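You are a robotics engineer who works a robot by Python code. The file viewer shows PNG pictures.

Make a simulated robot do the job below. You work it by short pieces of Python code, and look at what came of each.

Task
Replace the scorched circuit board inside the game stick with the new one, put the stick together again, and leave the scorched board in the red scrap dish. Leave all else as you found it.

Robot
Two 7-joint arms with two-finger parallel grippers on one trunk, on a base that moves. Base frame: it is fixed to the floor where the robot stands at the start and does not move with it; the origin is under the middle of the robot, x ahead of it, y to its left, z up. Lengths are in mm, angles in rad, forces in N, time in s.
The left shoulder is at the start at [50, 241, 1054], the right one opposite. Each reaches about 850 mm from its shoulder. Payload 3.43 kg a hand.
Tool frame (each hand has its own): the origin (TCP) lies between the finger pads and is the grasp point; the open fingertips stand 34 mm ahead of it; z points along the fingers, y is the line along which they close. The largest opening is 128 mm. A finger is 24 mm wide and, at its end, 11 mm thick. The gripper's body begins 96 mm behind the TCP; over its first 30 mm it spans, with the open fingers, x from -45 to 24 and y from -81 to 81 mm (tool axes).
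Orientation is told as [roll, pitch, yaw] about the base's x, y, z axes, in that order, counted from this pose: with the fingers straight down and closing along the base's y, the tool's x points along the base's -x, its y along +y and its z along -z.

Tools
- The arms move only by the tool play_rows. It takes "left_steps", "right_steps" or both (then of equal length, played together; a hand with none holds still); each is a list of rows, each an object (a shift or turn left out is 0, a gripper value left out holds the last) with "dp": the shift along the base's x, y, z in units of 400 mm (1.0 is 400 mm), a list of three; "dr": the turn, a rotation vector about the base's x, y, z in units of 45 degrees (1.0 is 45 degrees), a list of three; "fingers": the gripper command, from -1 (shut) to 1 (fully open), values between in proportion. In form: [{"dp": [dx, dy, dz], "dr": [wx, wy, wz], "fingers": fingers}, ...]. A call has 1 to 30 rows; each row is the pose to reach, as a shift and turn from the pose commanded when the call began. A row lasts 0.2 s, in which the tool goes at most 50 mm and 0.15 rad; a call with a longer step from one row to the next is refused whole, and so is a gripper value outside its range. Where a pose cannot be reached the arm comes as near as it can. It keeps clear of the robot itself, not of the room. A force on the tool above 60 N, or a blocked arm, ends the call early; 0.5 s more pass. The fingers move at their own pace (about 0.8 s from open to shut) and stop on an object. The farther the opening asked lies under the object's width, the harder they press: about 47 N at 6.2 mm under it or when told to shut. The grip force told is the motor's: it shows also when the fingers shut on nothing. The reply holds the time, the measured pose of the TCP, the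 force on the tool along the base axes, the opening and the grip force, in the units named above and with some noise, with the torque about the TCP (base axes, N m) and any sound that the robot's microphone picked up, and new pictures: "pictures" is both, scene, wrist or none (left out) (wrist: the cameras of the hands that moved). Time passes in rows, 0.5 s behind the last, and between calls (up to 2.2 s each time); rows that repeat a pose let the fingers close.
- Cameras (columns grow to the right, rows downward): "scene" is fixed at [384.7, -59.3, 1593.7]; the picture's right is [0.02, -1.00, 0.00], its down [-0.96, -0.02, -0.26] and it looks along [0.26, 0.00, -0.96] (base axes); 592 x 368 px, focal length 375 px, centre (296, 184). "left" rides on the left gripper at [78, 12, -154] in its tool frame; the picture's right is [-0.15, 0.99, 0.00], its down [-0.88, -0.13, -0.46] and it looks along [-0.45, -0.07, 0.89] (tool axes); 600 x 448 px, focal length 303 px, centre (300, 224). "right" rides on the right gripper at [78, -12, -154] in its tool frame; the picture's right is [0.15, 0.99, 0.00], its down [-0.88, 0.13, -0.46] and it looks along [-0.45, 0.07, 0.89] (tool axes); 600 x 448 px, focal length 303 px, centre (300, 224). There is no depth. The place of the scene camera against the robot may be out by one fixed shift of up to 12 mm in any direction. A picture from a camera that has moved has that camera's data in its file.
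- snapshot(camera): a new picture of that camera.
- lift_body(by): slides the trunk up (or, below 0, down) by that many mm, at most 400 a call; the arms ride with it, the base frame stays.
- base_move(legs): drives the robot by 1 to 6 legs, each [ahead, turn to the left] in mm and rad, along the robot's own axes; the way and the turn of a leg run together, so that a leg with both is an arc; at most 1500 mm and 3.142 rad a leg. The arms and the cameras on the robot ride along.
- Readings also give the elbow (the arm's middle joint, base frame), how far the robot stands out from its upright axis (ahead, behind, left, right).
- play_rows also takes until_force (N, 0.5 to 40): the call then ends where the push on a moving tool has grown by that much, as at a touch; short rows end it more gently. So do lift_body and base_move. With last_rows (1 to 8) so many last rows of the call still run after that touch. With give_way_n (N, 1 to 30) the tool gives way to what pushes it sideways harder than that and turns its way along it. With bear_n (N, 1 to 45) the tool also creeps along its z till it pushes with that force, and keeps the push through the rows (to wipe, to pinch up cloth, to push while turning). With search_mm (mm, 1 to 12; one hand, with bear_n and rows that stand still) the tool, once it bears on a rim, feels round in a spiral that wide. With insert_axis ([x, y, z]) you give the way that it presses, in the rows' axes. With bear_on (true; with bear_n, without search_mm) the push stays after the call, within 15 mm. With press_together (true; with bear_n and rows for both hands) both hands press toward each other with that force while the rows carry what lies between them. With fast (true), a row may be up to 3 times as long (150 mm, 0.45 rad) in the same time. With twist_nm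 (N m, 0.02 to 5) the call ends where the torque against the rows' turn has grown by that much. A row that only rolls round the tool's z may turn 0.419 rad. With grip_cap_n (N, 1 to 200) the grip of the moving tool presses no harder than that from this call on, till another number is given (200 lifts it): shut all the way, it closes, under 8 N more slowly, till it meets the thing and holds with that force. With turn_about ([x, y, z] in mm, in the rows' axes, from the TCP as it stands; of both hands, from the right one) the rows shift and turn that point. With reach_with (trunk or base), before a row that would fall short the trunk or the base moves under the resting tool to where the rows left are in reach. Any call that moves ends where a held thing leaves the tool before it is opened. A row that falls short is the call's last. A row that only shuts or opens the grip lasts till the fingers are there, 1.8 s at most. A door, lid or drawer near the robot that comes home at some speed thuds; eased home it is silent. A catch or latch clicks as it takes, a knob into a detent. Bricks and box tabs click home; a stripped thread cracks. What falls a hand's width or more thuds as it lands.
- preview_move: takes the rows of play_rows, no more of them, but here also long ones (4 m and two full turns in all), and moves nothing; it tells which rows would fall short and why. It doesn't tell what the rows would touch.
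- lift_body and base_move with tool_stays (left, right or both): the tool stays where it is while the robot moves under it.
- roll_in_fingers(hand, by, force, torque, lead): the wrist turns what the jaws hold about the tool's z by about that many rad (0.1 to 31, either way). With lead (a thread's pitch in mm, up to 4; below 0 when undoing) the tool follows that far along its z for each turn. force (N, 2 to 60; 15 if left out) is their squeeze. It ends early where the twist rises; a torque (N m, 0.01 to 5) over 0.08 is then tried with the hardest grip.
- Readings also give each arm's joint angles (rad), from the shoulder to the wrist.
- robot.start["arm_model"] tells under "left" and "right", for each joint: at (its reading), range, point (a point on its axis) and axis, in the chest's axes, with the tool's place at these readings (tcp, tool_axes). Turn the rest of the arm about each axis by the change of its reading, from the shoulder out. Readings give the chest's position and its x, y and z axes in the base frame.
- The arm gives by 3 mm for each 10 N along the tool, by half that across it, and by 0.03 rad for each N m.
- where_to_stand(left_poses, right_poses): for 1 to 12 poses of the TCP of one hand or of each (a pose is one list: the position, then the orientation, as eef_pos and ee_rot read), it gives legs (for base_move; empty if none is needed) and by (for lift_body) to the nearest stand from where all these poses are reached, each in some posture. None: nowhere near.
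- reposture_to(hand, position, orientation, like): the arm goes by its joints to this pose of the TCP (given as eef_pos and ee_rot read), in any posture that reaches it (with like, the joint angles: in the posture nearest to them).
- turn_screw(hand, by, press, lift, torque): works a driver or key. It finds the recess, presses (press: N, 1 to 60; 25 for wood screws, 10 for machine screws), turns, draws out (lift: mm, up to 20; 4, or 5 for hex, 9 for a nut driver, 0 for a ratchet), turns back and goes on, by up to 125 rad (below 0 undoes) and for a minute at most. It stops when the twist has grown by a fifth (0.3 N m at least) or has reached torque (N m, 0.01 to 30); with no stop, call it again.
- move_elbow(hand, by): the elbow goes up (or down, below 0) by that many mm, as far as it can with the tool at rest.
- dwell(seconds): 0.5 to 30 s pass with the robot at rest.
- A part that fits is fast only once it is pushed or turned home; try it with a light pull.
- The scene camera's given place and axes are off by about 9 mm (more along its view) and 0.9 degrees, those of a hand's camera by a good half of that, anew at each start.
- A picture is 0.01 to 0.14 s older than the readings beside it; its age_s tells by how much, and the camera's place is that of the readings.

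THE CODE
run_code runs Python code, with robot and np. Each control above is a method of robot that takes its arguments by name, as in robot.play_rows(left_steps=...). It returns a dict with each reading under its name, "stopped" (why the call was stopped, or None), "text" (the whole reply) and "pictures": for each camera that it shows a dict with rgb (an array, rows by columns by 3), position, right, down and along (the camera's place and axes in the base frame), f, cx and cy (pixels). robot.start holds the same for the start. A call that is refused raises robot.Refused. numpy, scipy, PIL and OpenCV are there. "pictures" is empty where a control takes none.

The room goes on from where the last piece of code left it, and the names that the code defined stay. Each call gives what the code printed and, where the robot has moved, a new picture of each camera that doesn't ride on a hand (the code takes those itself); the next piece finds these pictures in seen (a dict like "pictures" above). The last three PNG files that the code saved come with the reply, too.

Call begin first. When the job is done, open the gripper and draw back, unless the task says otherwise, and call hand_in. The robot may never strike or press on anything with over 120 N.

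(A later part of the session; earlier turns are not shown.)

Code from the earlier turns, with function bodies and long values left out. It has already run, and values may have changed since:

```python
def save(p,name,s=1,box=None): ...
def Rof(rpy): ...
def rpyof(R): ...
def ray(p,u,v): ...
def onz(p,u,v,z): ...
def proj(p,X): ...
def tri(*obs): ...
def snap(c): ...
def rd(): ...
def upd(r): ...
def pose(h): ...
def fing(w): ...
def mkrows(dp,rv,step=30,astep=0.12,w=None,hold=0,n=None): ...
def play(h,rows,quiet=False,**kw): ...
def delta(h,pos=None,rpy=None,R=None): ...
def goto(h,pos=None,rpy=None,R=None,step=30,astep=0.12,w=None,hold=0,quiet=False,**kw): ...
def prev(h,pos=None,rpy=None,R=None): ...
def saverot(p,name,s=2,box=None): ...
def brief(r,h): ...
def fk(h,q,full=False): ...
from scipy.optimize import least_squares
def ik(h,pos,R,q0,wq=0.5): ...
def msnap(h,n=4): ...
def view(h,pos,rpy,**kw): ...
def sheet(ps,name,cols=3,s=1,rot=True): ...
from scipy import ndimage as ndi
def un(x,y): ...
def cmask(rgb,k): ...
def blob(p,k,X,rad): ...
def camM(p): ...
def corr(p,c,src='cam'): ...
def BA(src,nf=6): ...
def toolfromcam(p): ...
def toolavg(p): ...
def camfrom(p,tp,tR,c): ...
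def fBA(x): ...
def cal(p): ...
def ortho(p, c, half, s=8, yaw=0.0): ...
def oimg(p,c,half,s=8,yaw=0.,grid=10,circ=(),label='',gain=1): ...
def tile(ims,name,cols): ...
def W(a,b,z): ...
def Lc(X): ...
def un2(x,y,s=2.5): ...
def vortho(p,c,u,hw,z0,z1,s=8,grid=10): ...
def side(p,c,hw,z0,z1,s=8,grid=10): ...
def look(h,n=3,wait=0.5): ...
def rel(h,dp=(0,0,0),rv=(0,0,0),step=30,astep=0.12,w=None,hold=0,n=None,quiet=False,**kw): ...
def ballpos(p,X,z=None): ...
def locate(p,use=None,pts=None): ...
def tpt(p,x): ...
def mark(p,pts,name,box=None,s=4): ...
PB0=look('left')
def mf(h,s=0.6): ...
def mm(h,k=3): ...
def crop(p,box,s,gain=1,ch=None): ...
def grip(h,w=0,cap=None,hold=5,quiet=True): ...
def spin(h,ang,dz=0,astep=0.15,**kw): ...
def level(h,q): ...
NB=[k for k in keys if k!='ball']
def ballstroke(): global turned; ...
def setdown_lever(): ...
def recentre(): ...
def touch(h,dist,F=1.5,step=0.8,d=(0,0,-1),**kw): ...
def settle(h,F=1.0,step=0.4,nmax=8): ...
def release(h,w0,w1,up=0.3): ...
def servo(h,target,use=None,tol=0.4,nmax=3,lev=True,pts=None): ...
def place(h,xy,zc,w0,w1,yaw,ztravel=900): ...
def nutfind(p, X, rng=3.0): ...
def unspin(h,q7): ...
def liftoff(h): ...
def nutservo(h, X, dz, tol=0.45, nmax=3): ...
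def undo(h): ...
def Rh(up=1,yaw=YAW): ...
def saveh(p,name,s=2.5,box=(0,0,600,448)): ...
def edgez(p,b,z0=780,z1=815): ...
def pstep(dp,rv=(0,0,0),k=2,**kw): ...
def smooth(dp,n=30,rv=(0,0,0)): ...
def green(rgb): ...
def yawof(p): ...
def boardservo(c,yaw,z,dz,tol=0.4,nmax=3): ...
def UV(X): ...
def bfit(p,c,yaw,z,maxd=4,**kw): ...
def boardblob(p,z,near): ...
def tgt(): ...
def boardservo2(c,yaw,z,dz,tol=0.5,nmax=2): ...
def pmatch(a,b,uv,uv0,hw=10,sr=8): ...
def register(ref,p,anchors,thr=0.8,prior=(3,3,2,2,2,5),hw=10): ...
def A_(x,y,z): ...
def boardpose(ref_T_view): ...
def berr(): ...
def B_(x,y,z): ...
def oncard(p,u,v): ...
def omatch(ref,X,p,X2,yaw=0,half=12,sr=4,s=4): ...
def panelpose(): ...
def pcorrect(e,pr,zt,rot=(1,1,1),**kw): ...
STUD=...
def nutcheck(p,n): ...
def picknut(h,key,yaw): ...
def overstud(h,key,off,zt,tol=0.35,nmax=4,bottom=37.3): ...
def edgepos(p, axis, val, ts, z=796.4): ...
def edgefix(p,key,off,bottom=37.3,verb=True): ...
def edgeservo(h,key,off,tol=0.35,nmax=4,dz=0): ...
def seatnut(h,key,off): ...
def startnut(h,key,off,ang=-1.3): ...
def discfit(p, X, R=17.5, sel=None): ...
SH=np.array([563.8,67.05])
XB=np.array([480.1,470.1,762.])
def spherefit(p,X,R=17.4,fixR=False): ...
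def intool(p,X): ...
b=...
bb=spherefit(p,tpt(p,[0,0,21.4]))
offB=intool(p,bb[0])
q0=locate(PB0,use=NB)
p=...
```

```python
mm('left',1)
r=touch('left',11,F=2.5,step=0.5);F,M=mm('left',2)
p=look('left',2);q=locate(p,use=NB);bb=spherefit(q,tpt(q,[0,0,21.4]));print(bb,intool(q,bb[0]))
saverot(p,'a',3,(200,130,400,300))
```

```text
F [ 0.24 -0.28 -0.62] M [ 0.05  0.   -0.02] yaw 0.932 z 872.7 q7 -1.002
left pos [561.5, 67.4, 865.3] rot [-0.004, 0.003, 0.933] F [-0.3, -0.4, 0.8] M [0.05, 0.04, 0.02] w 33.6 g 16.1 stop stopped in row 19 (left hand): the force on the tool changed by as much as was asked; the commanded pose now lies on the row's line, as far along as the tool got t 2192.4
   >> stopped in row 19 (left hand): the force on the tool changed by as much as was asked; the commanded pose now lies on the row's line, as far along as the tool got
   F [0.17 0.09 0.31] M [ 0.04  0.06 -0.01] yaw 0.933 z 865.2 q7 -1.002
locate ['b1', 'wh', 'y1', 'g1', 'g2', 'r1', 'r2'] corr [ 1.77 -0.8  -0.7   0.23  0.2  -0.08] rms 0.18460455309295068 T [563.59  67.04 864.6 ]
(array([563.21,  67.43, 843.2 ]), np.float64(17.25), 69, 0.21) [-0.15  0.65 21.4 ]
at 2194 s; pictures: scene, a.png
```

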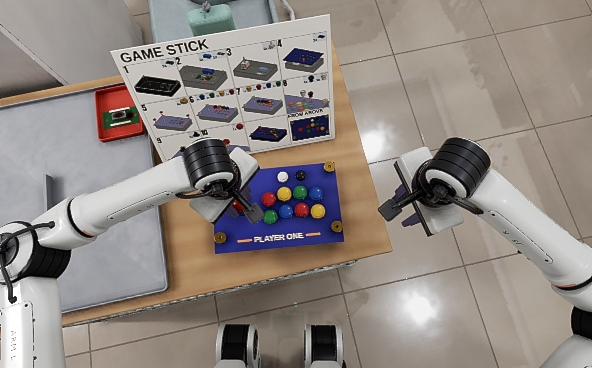

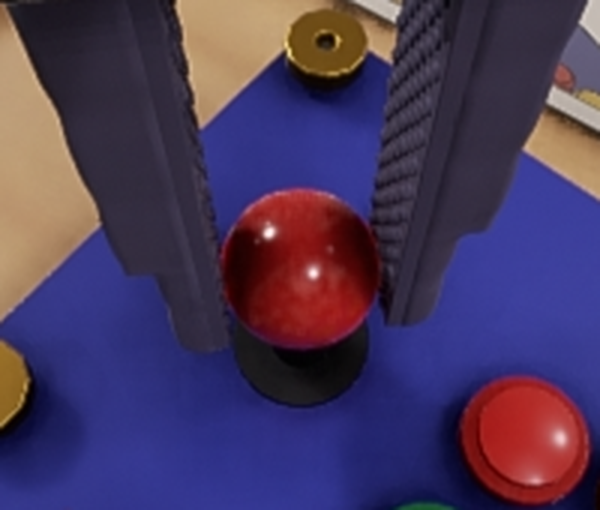

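```python
settle('left',F=1.8,step=0.4,nmax=6)
R=pose('left')[1]
r=spin('left',-1.6,dz=-0.25,astep=0.14,twist_nm=0.15,turn_about=[float(x) for x in R@np.array([-0.1,0.4,0])]);F,M=mm('left',2)
for i in range(4):
    rel('left',[0,0,0.7],n=2,quiet=True);F,M=mm('left',2)
    if F[2]<-1.3: break
rel('left',[0,0,-1.0],n=2,quiet=True);F,M=mm('left',2)
p=look('left',2);q=locate(p,use=NB)
saverot(p,'a',3,(200,130,400,300))
```

```text
settle steps 2 F [1.02, -0.24, 2.73] pos [561.6, 67.4, 865.1]
   F [ 1.95 -0.08  2.7 ] M [ 0.09 -0.1   0.04] yaw -0.665 z 864.8 q7 -2.601
   F [2.62 0.12 0.96] M [ 0.1  -0.16 -0.01] yaw -0.664 z 864.9 q7 -2.597
   F [ 0.96  1.25 -1.92] M [ 0.17 -0.1  -0.06] yaw -0.663 z 865.1 q7 -2.597
   F [ 0.28  0.71 -0.72] M [ 0.08 -0.08 -0.04] yaw -0.663 z 864.9 q7 -2.599
locate ['b1', 'b2', 'y2', 'r2'] corr [ 1.23  0.24 -1.16  0.34  0.15  1.53] rms 0.28196687376298263 T [563.12  66.95 864.44]
at 2206 s; pictures: scene, a.png
```

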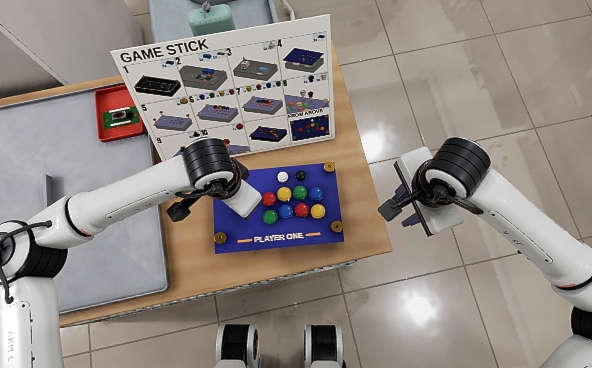

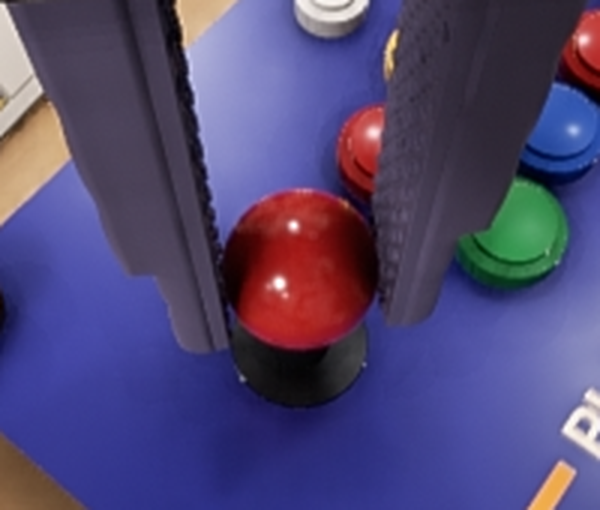

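```python
rel('left',[0,0,-0.4],n=1,quiet=True)
release('left',33.6,46,up=0)
spin('left',1.6,astep=0.25)
def ballservo(zb,tol=0.4,nmax=2):
    for i in range(nmax+1):
        p=look('left',2);q=locate(p,use=NB);b=spherefit(q,np.r_[SH,zb]);tg=np.r_[SH+[0.1,0.1],zb+21.6];d=tg-q['T'];lv=level('left',q);print(b,intool(q,b[0]),d,lv*1000)
        if (np.linalg.norm(d[:2])<tol and abs(d[2])<1.2) or i==nmax: break
        rel('left',d*[0.7,0.7,0.8],rv=0.7*lv if np.linalg.norm(lv)>0.006 else (0,0,0),step=4,quiet=True)
    return q
q=ballservo(842.8)
saverot(q,'a',3,(200,130,400,300))
r=robot.roll_in_fingers(hand='left',by=14,force=15,lead=1);upd(r);brief(r,'left')
p=look('left',2);print(p['T'])
saverot(p,'b',3,(200,130,400,300))
```

```text
left pos [564.0, 67.5, 864.9] rot [-0.005, 0.001, -0.664] F [0.3, 0.2, 0.0] M [-0.01, -0.02, 0.02] w 48.4 g 0.0 stop None t 2208.8
locate ['b1', 'wh', 'y1', 'g1', 'g2', 'r1', 'r2'] corr [ 1.22  0.1  -0.62  0.27  0.21 -0.48] rms 0.1927783591688814 T [563.86  66.52 863.57]
(array([563.6 ,  66.52, 842.8 ]), np.float64(17.14), 72, 0.08) [ 0.15  0.32 20.77] [0.04 0.63 0.83] [3.74 4.4  0.  ]
locate ['b1', 'wh', 'y1', 'g1', 'g2', 'r1', 'r2'] corr [-0.04 -1.14 -1.13  0.26  0.19  0.67] rms 0.15531485620183513 T [563.88  67.55 864.48]
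(array([563.57,  66.45, 842.8 ]), np.float64(17.11), 72, 0.1) [ 1.07 -0.27 21.68] [ 0.02 -0.4  -0.08] [3.93 4.98 0.  ]
locate ['b1', 'wh', 'y1', 'g1', 'g2', 'r1', 'r2'] corr [-0.14 -1.15 -1.06  0.26  0.28  0.6 ] rms 0.16959632012762713 T [563.77  67.5  864.55]
(array([563.54,  66.5 , 842.8 ]), np.float64(17.13), 72, 0.1) [ 0.95 -0.26 21.75] [ 0.13 -0.35 -0.15] [3.44 5.85 0.  ]
left pos [563.1, 67.3, 862.6] rot [-0.006, 0.001, -0.501] F [0.1, -0.6, 0.1] M [-0.01, 0.02, 0.0] w 51.7 g 0.1 stop None t 2265.3
   >> fingers rolled: 13.998
   >> strokes: 6
[563.13  67.   863.35]
at 2266 s; pictures: scene, a.png, b.png
```

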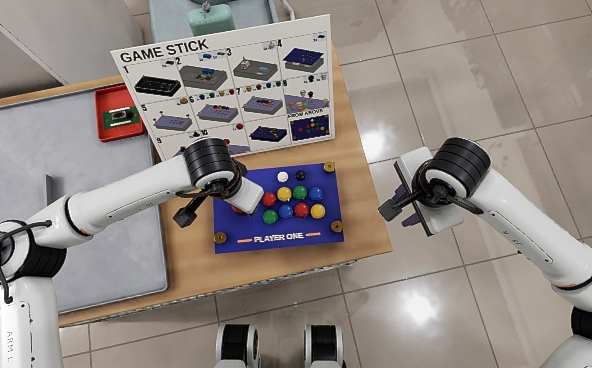

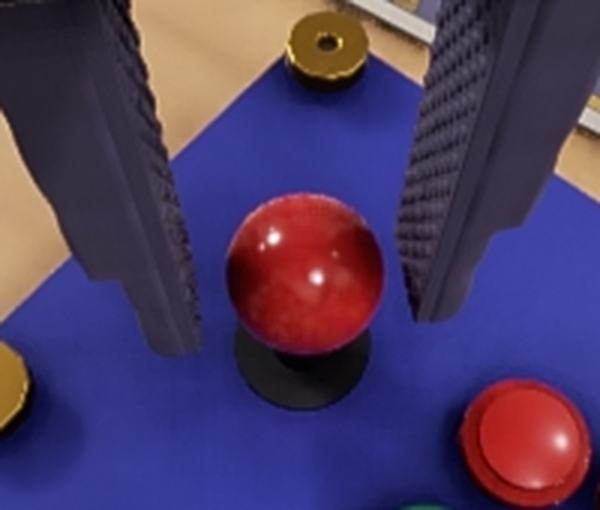

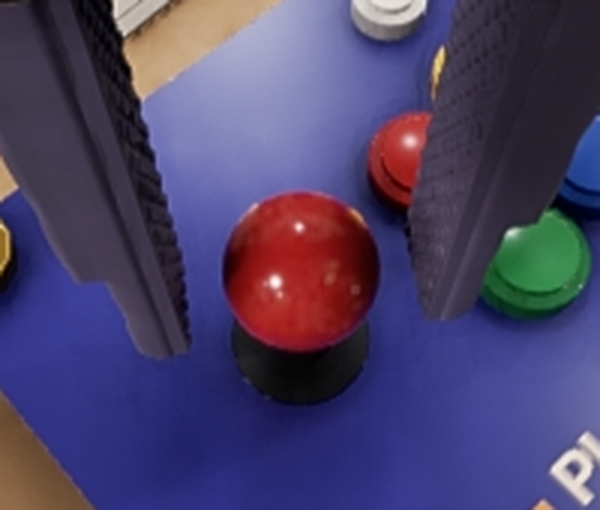

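```python
q=locate(p,use=NB);b=spherefit(q,np.r_[SH,840.5]);print(b,intool(q,b[0]))
for z in (839,840.5,842): print(z,spherefit(q,np.r_[SH,z])[0])
r=robot.roll_in_fingers(hand='left',by=14,force=15,lead=1);upd(r);brief(r,'left')
p=look('left',2);print(p['T'],rd()['left_joint angles'])
saverot(p,'b',3,(200,130,400,300))
```

```text
locate ['b1', 'b2', 'y2', 'r2'] corr [ 0.16 -0.59 -0.87  0.24  0.19  0.61] rms 0.3944792919581638 T [563.3   66.41 862.48]
(array([563.33,  66.92, 840.5 ]), np.float64(17.09), 72, 0.13) [ 0.19  0.61 21.97]
839 [563.85  66.53 839.  ]
840.5 [563.33  66.92 840.5 ]
842 [562.83  67.31 842.  ]
left pos [564.5, 67.8, 861.6] rot [0.003, 0.007, 1.19] F [0.4, -0.2, -0.5] M [0.01, -0.01, -0.01] w 51.7 g 0.1 stop None t 2327.9
   >> fingers rolled: 13.998
   >> strokes: 6
[564.11  68.06 861.  ] [1.485, 0.382, -1.401, 1.592, -1.639, 1.705, -0.752]
at 2328 s; pictures: scene, b.png
```

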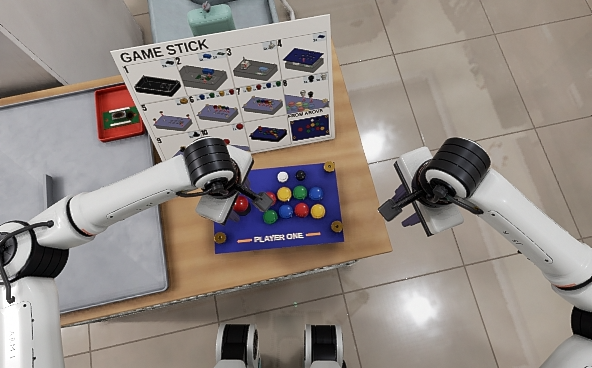

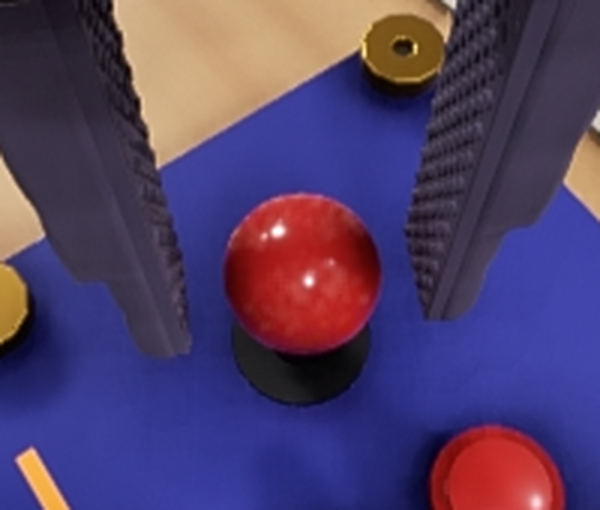

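```python
q=locate(p,use=NB);b=spherefit(q,np.r_[SH,838.2]);print(b,intool(q,b[0]))
spin('left',2.6,astep=0.3)
p=look('left',2);b=spherefit(p,np.r_[SH,838.2]);e=intool(p,b[0]);print(e)
rel('left',p['TR']@np.array([0.6*e[0],0.7*(e[1]-0.55),0])+[0,0,-0.6],n=1,hold=1,quiet=True)
grip('left',0,30,hold=6,quiet=False);mm('left',2)
y0=rd()['left_joint angles'][6]
for i in range(4):
    r=spin('left',-1.1,dz=-0.17,astep=0.08,twist_nm=0.2);F,M=mm('left',2)
    if r['stopped']: break
print('turned',y0-rd()['left_joint angles'][6])
```

```text
locate ['b1', 'wh', 'y1', 'g1', 'g2', 'r1'] corr [ 0.72 -0.53 -0.12  0.16  0.12  0.78] rms 0.13730047548006452 T [564.83  67.53 860.88]
(array([564.21,  67.08, 838.2 ]), np.float64(17.16), 72, 0.09) [ 0.49  0.32 22.69]
[-0.49  1.17 23.28]
left pos [565.1, 66.7, 862.3] rot [0.002, 0.005, -2.495] F [-0.1, 0.1, 0.2] M [-0.01, 0.04, -0.02] w 33.0 g 27.0 stop None t 2334.5
   F [ 0.34 -0.45  0.1 ] M [ 0.01  0.03 -0.02] yaw -2.495 z 862.4 q7 1.85
   F [ 0.11 -0.37 -0.07] M [ 0.02 -0.03 -0.02] yaw 2.691 z 859.6 q7 0.756
left pos [564.3, 67.9, 860.5] rot [-0.003, 0.008, 2.199] F [0.1, 0.0, 0.1] M [0.04, 0.01, -0.09] w 33.0 g 27.4 stop stopped in row 7 (left hand): the torque grew by the amount asked; the commanded pose is now the measured one t 2341.8
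   >> stopped in row 7 (left hand): the torque grew by the amount asked; the commanded pose is now the measured one
   F [0.77 0.68 0.08] M [ 0.05 -0.01 -0.04] yaw 2.199 z 860.5 q7 0.265
turned 1.585
at 2343 s; pictures: scene
```

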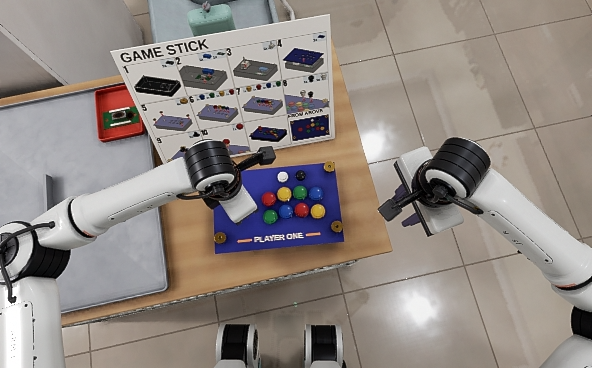

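```python
for i in range(14):
    r=rel('left',rv=[0,0,-0.06],n=2,quiet=True);F,M=mm('left',2)
    if abs(M[2])>0.30: break
p=look('left',2);q=locate(p,use=NB)
saverot(p,'b')
```

```text
F [-0.07 -0.21  0.54] M [-0.04  0.    0.23] yaw 2.15 z 861.1 q7 0.215
   F [-0.53 -0.3  -0.02] M [ 0.01 -0.01  0.27] yaw 2.088 z 861.1 q7 0.154
   F [-0.3  -0.09  0.17] M [-0.01 -0.01  0.28] yaw 2.028 z 861.1 q7 0.094
   F [-0.23 -0.28 -0.33] M [ 0.01 -0.01  0.29] yaw 1.968 z 861.1 q7 0.031
   F [-0.9   0.69 -0.31] M [0.01 0.04 0.54] yaw 1.913 z 861.1 q7 -0.021
locate ['b1', 'wh', 'y1', 'g1', 'r1'] corr [ 0.83 -0.96 -0.91  0.14  0.08  1.52] rms 0.2385055841954411 T [564.29  67.61 859.91]
at 2351 s; pictures: scene, b.png
```

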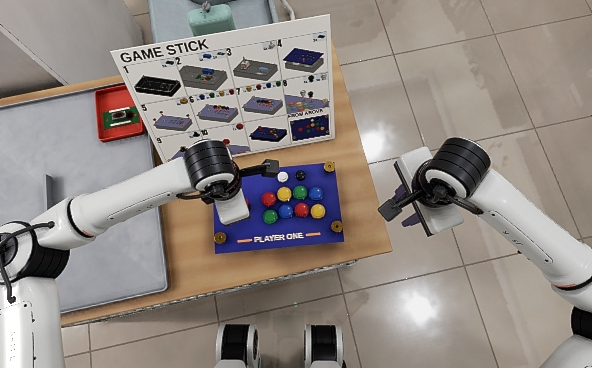

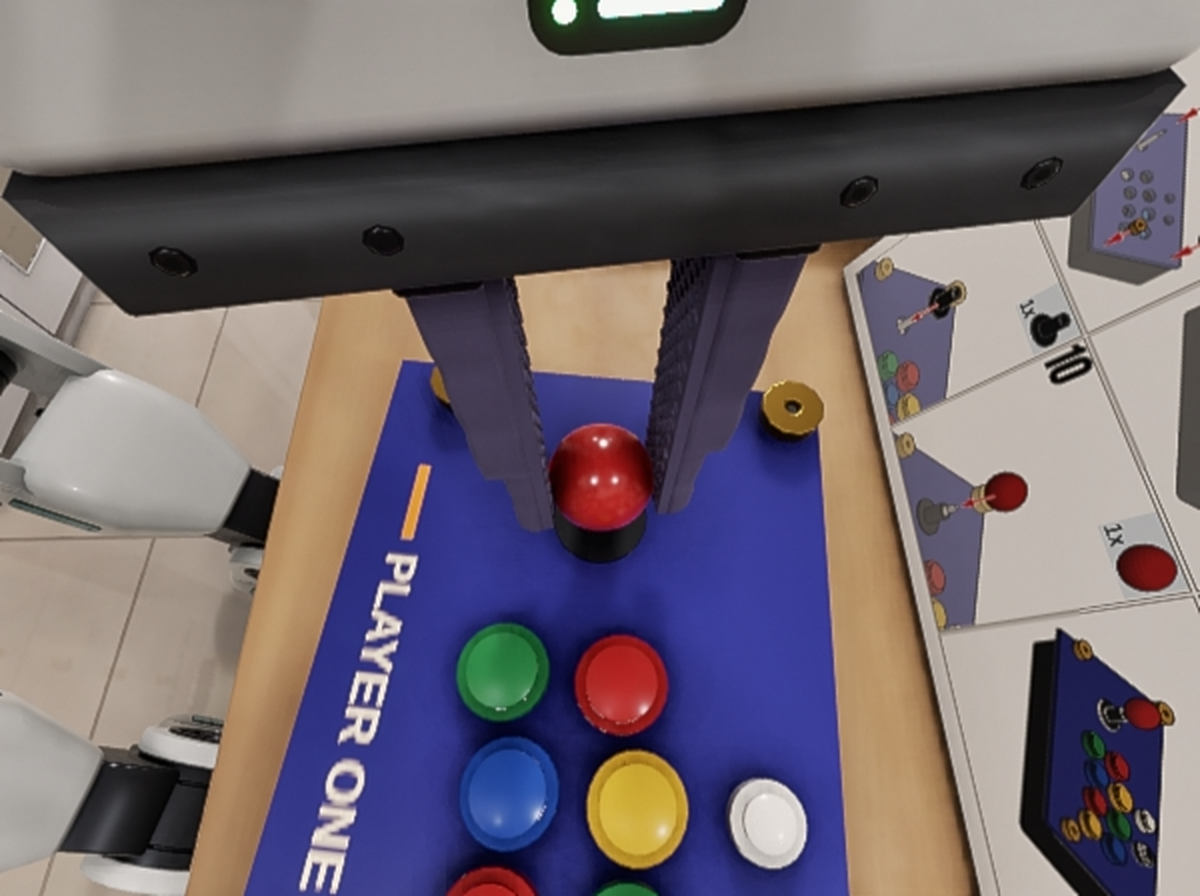

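```python
rel('left',rv=[0,0,0.018],n=2,quiet=True);mm('left',2)
release('left',33.0,52,up=0)
rel('left',[0,0,35],step=8,quiet=True)
V=[]
for yaw in (2.6,0.94,-0.5):
    goto('left',[564,67,896],[0,0,yaw],quiet=True,astep=0.14)
    p=look('left',3);q=locate(p,use=NB);b=spherefit(q,np.r_[SH,837.6]);print(yaw,b);V.append((q,*proj(q,b[0])))
print(tri(*V))
saverot(V[1][0],'a')
```

```text
F [-0.02  0.29 -0.03] M [0.   0.01 0.07] yaw 1.915 z 861.1 q7 -0.019
left pos [564.4, 68.1, 861.1] rot [-0.002, 0.01, 1.915] F [-0.7, -0.2, -0.7] M [0.01, -0.01, -0.03] w 52.3 g 0.1 stop None t 2354.9
locate ['b2', 'wh', 'y1', 'y2', 'g1', 'g2', 'r1', 'r2'] corr [ 0.47  0.5  -0.55  0.16  0.1   1.39] rms 0.35491649445375406 T [563.8   67.19 895.2 ]
2.6 (array([563.95,  67.13, 837.6 ]), np.float64(17.34), 72, 0.07)
locate ['b1', 'wh', 'y1', 'g1', 'g2', 'r1', 'r2'] corr [ 0.69 -0.83 -1.3   0.2   0.06 -0.3 ] rms 0.12156535394316022 T [564.57  67.62 894.77]
0.94 (array([564.27,  67.15, 837.6 ]), np.float64(17.28), 72, 0.04)
locate ['b1', 'b2', 'y2', 'r2'] corr [ 0.04 -0.38 -1.31  0.3   0.03  0.69] rms 0.211316340649152 T [563.8   66.96 894.99]
-0.5 (array([564.3 ,  67.06, 837.6 ]), np.float64(17.25), 72, 0.1)
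(array([564.13,  67.08, 838.01]), array([0.07, 0.04, 0.08]))
at 2364 s; pictures: scene, a.png
```

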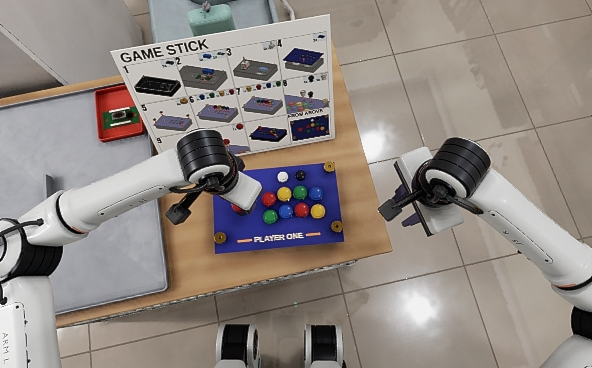

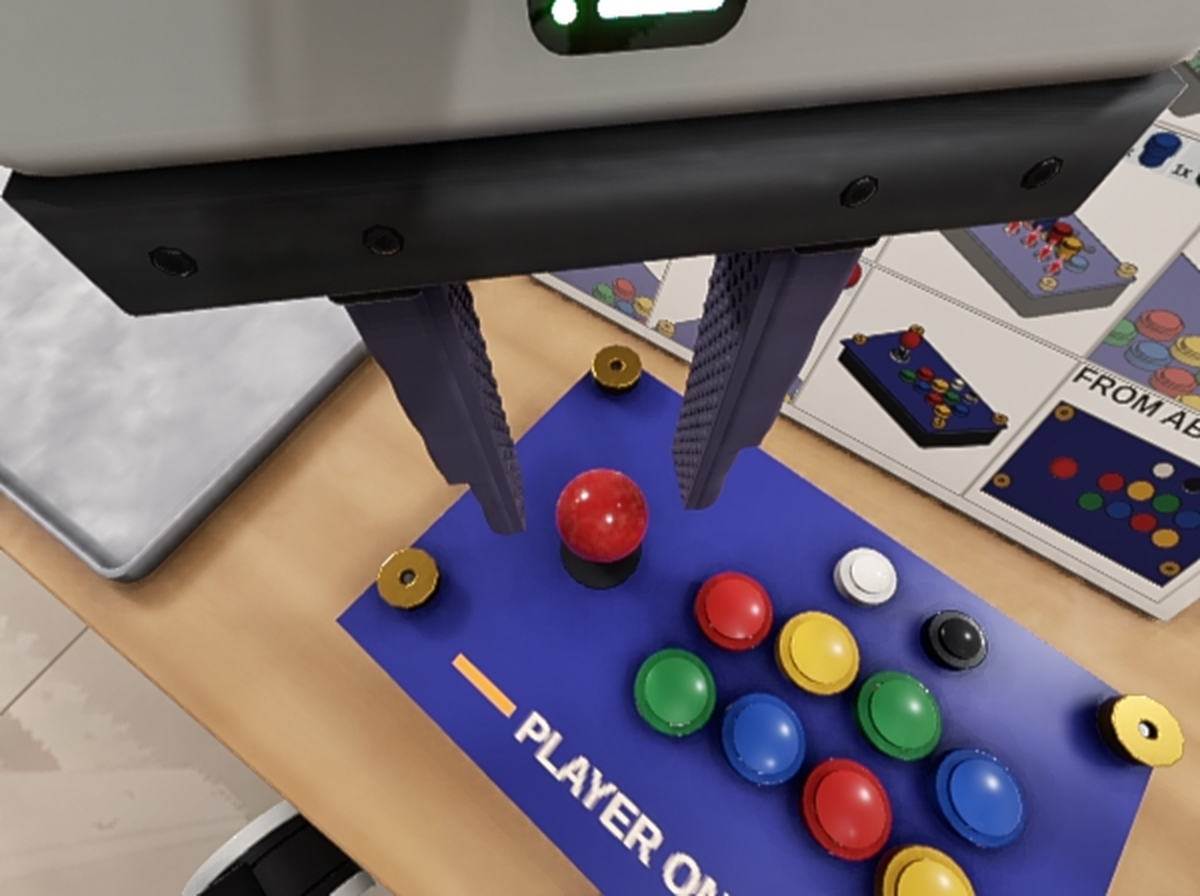

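```python
VV=[v[0] for v in V]
for pos,yaw in (((560,-20,925),0.94),((545,-20,925),0.0),((560,0,925),2.3)):
    goto('left',[pose('left')[0][0],pose('left')[0][1],925],quiet=True)
    goto('left',pos,[0,0,yaw],quiet=True,astep=0.14)
    VV.append(locate(look('left',3),use=NB))
ims=[]
for k in ['FL','RL','FR','RR']:
    X=np.r_[STUD[k],808.7];ob=[]
    for q in VV:
        uv=proj(q,X)
        if not(20<uv[0]<580 and 20<uv[1]<428): continue
        n=nutfind(q,X,2.5);O=ortho(q,n,9,2);y=np.median((O[...,0]-O[...,2])/(O[...,0]+O[...,2]+15))
        if y<0.3 or np.linalg.norm(n-X)>2.4: continue
        ob.append((q,*proj(q,n)));ims.append(oimg(q,X,17,5,grid=0,circ=(3,12.3),label=k))
    print(k,len(ob),tri(*ob) if len(ob)>1 else '')
tile(ims,'a',6)
goto('left',[pose('left')[0][0],pose('left')[0][1],950],quiet=True)
goto('left',[440,330,950],[0,0,0.94],quiet=True,w=100)
s0=robot.start['pictures']['scene'];s1=robot.snapshot(camera='scene')['pictures']['scene']
tile([oimg(s,np.array([650,250,746.]),480,0.8,grid=0) for s in (s0,s1)],'b',2)
```

```text
locate ['b1', 'b2', 'y1', 'y2', 'g1', 'g2', 'r1', 'r2'] corr [ 0.74 -0.04 -0.29 -0.06 -0.01  1.15] rms 0.13531305545804814 T [559.89 -20.09 924.4 ]
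locate ['b1', 'b2', 'wh', 'y1', 'y2', 'g1', 'r2'] corr [ 0.67 -1.2  -0.6  -0.1   0.05  2.68] rms 0.36186756146909277 T [546.56 -19.62 924.25]
locate ['b1', 'b2', 'wh', 'y1', 'y2', 'g1', 'g2', 'r1', 'r2'] corr [-0.48 -0.37 -0.58 -0.03 -0.1   1.81] rms 0.12494040210893316 T [559.22   0.02 924.9 ]
FL 6 (array([495.65, 110.1 , 808.35]), array([0.63, 0.3 , 0.93, 0.12, 0.35, 0.4 ]))
RL 6 (array([631.55, 125.  , 807.67]), array([0.29, 0.35, 0.66, 0.65, 0.51, 0.25]))
FR 5 (array([ 523.02, -139.75,  808.3 ]), array([0.24, 0.09, 0.06, 0.1 , 0.31]))
RR 2 (array([ 658.8 , -125.44,  806.74]), array([0.17, 0.17]))
at 2379 s; pictures: scene, a.png, b.png
```

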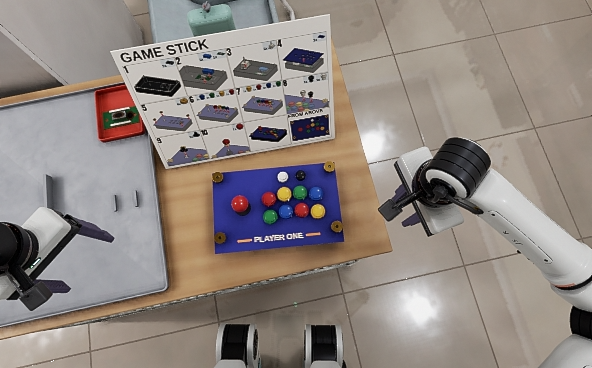

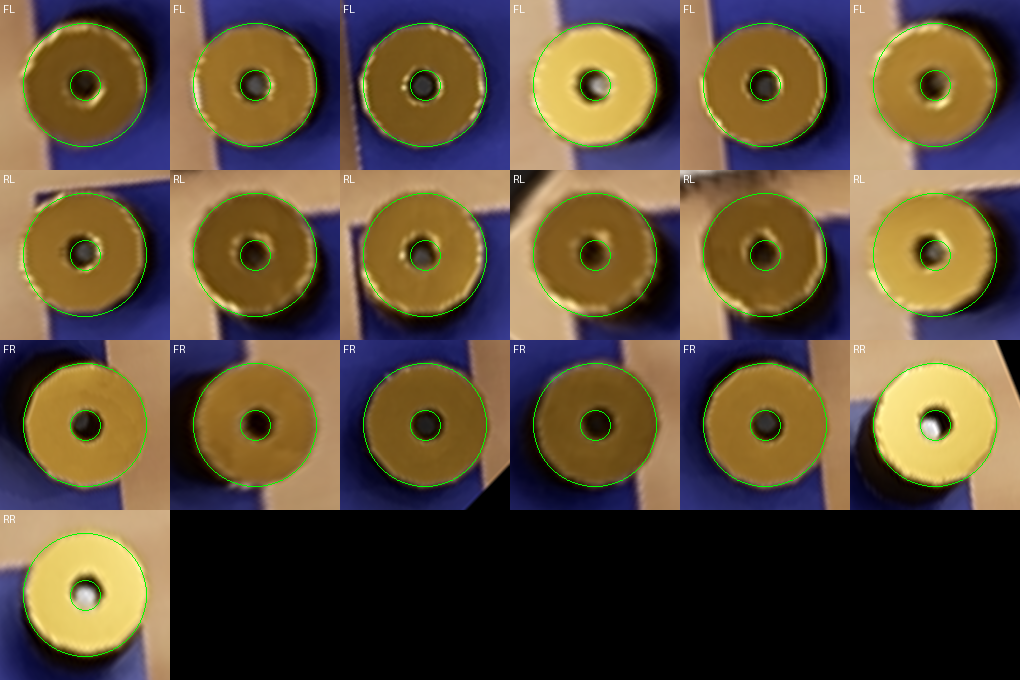

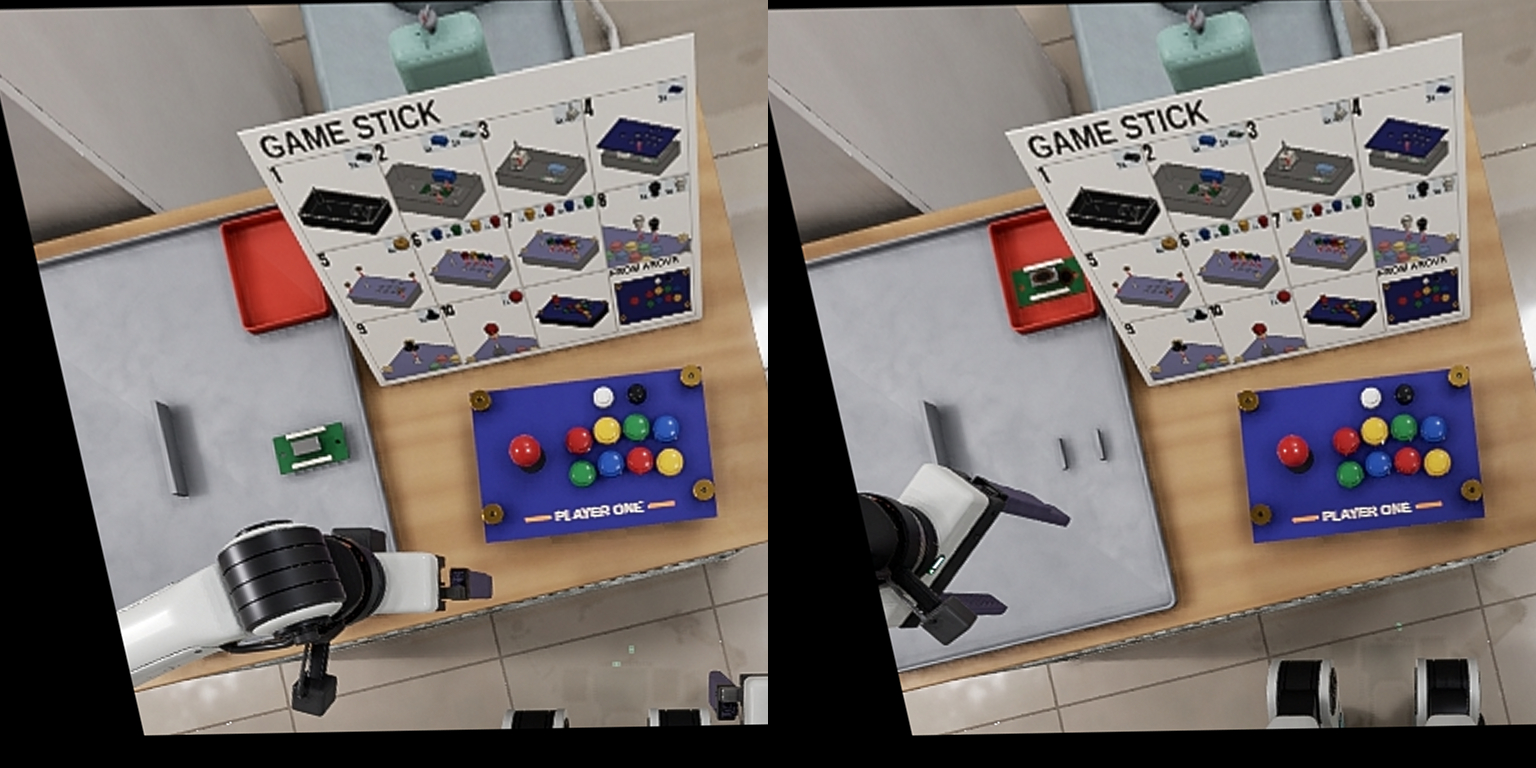

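```python
rel('right',[-40,-30,0],w=120,hold=3)
rel('left',[-20,0,0],w=120,hold=3)
upd(robot.dwell(seconds=2))
print(pose('left')[0],pose('right')[0])
```

```text
right pos [501.9, -289.1, 919.5] rot [-0.001, -0.001, -1.197] F [-0.8, 0.0, 0.0] M [-0.03, 0.03, 0.01] w 120.0 g 0.2 stop None t 2380.3
left pos [418.6, 330.1, 947.8] rot [0.003, 0.004, 0.937] F [-0.5, 0.8, -0.4] M [-0.01, 0.01, 0.0] w 120.1 g 0.0 stop None t 2381.1
[418.8 330.1 947.7] [ 502.  -289.1  919.4]
at 2383 s; pictures: scene
```

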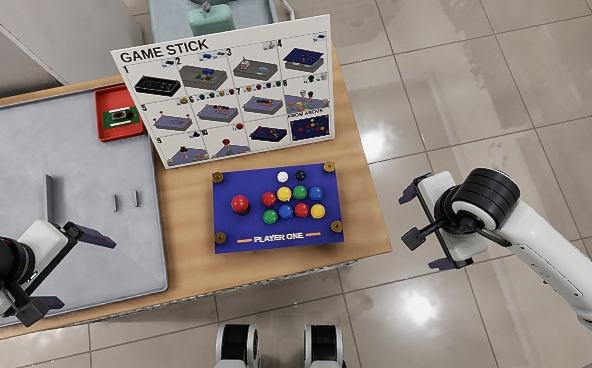

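Request:
hand_in()

```text
Handed in.
```

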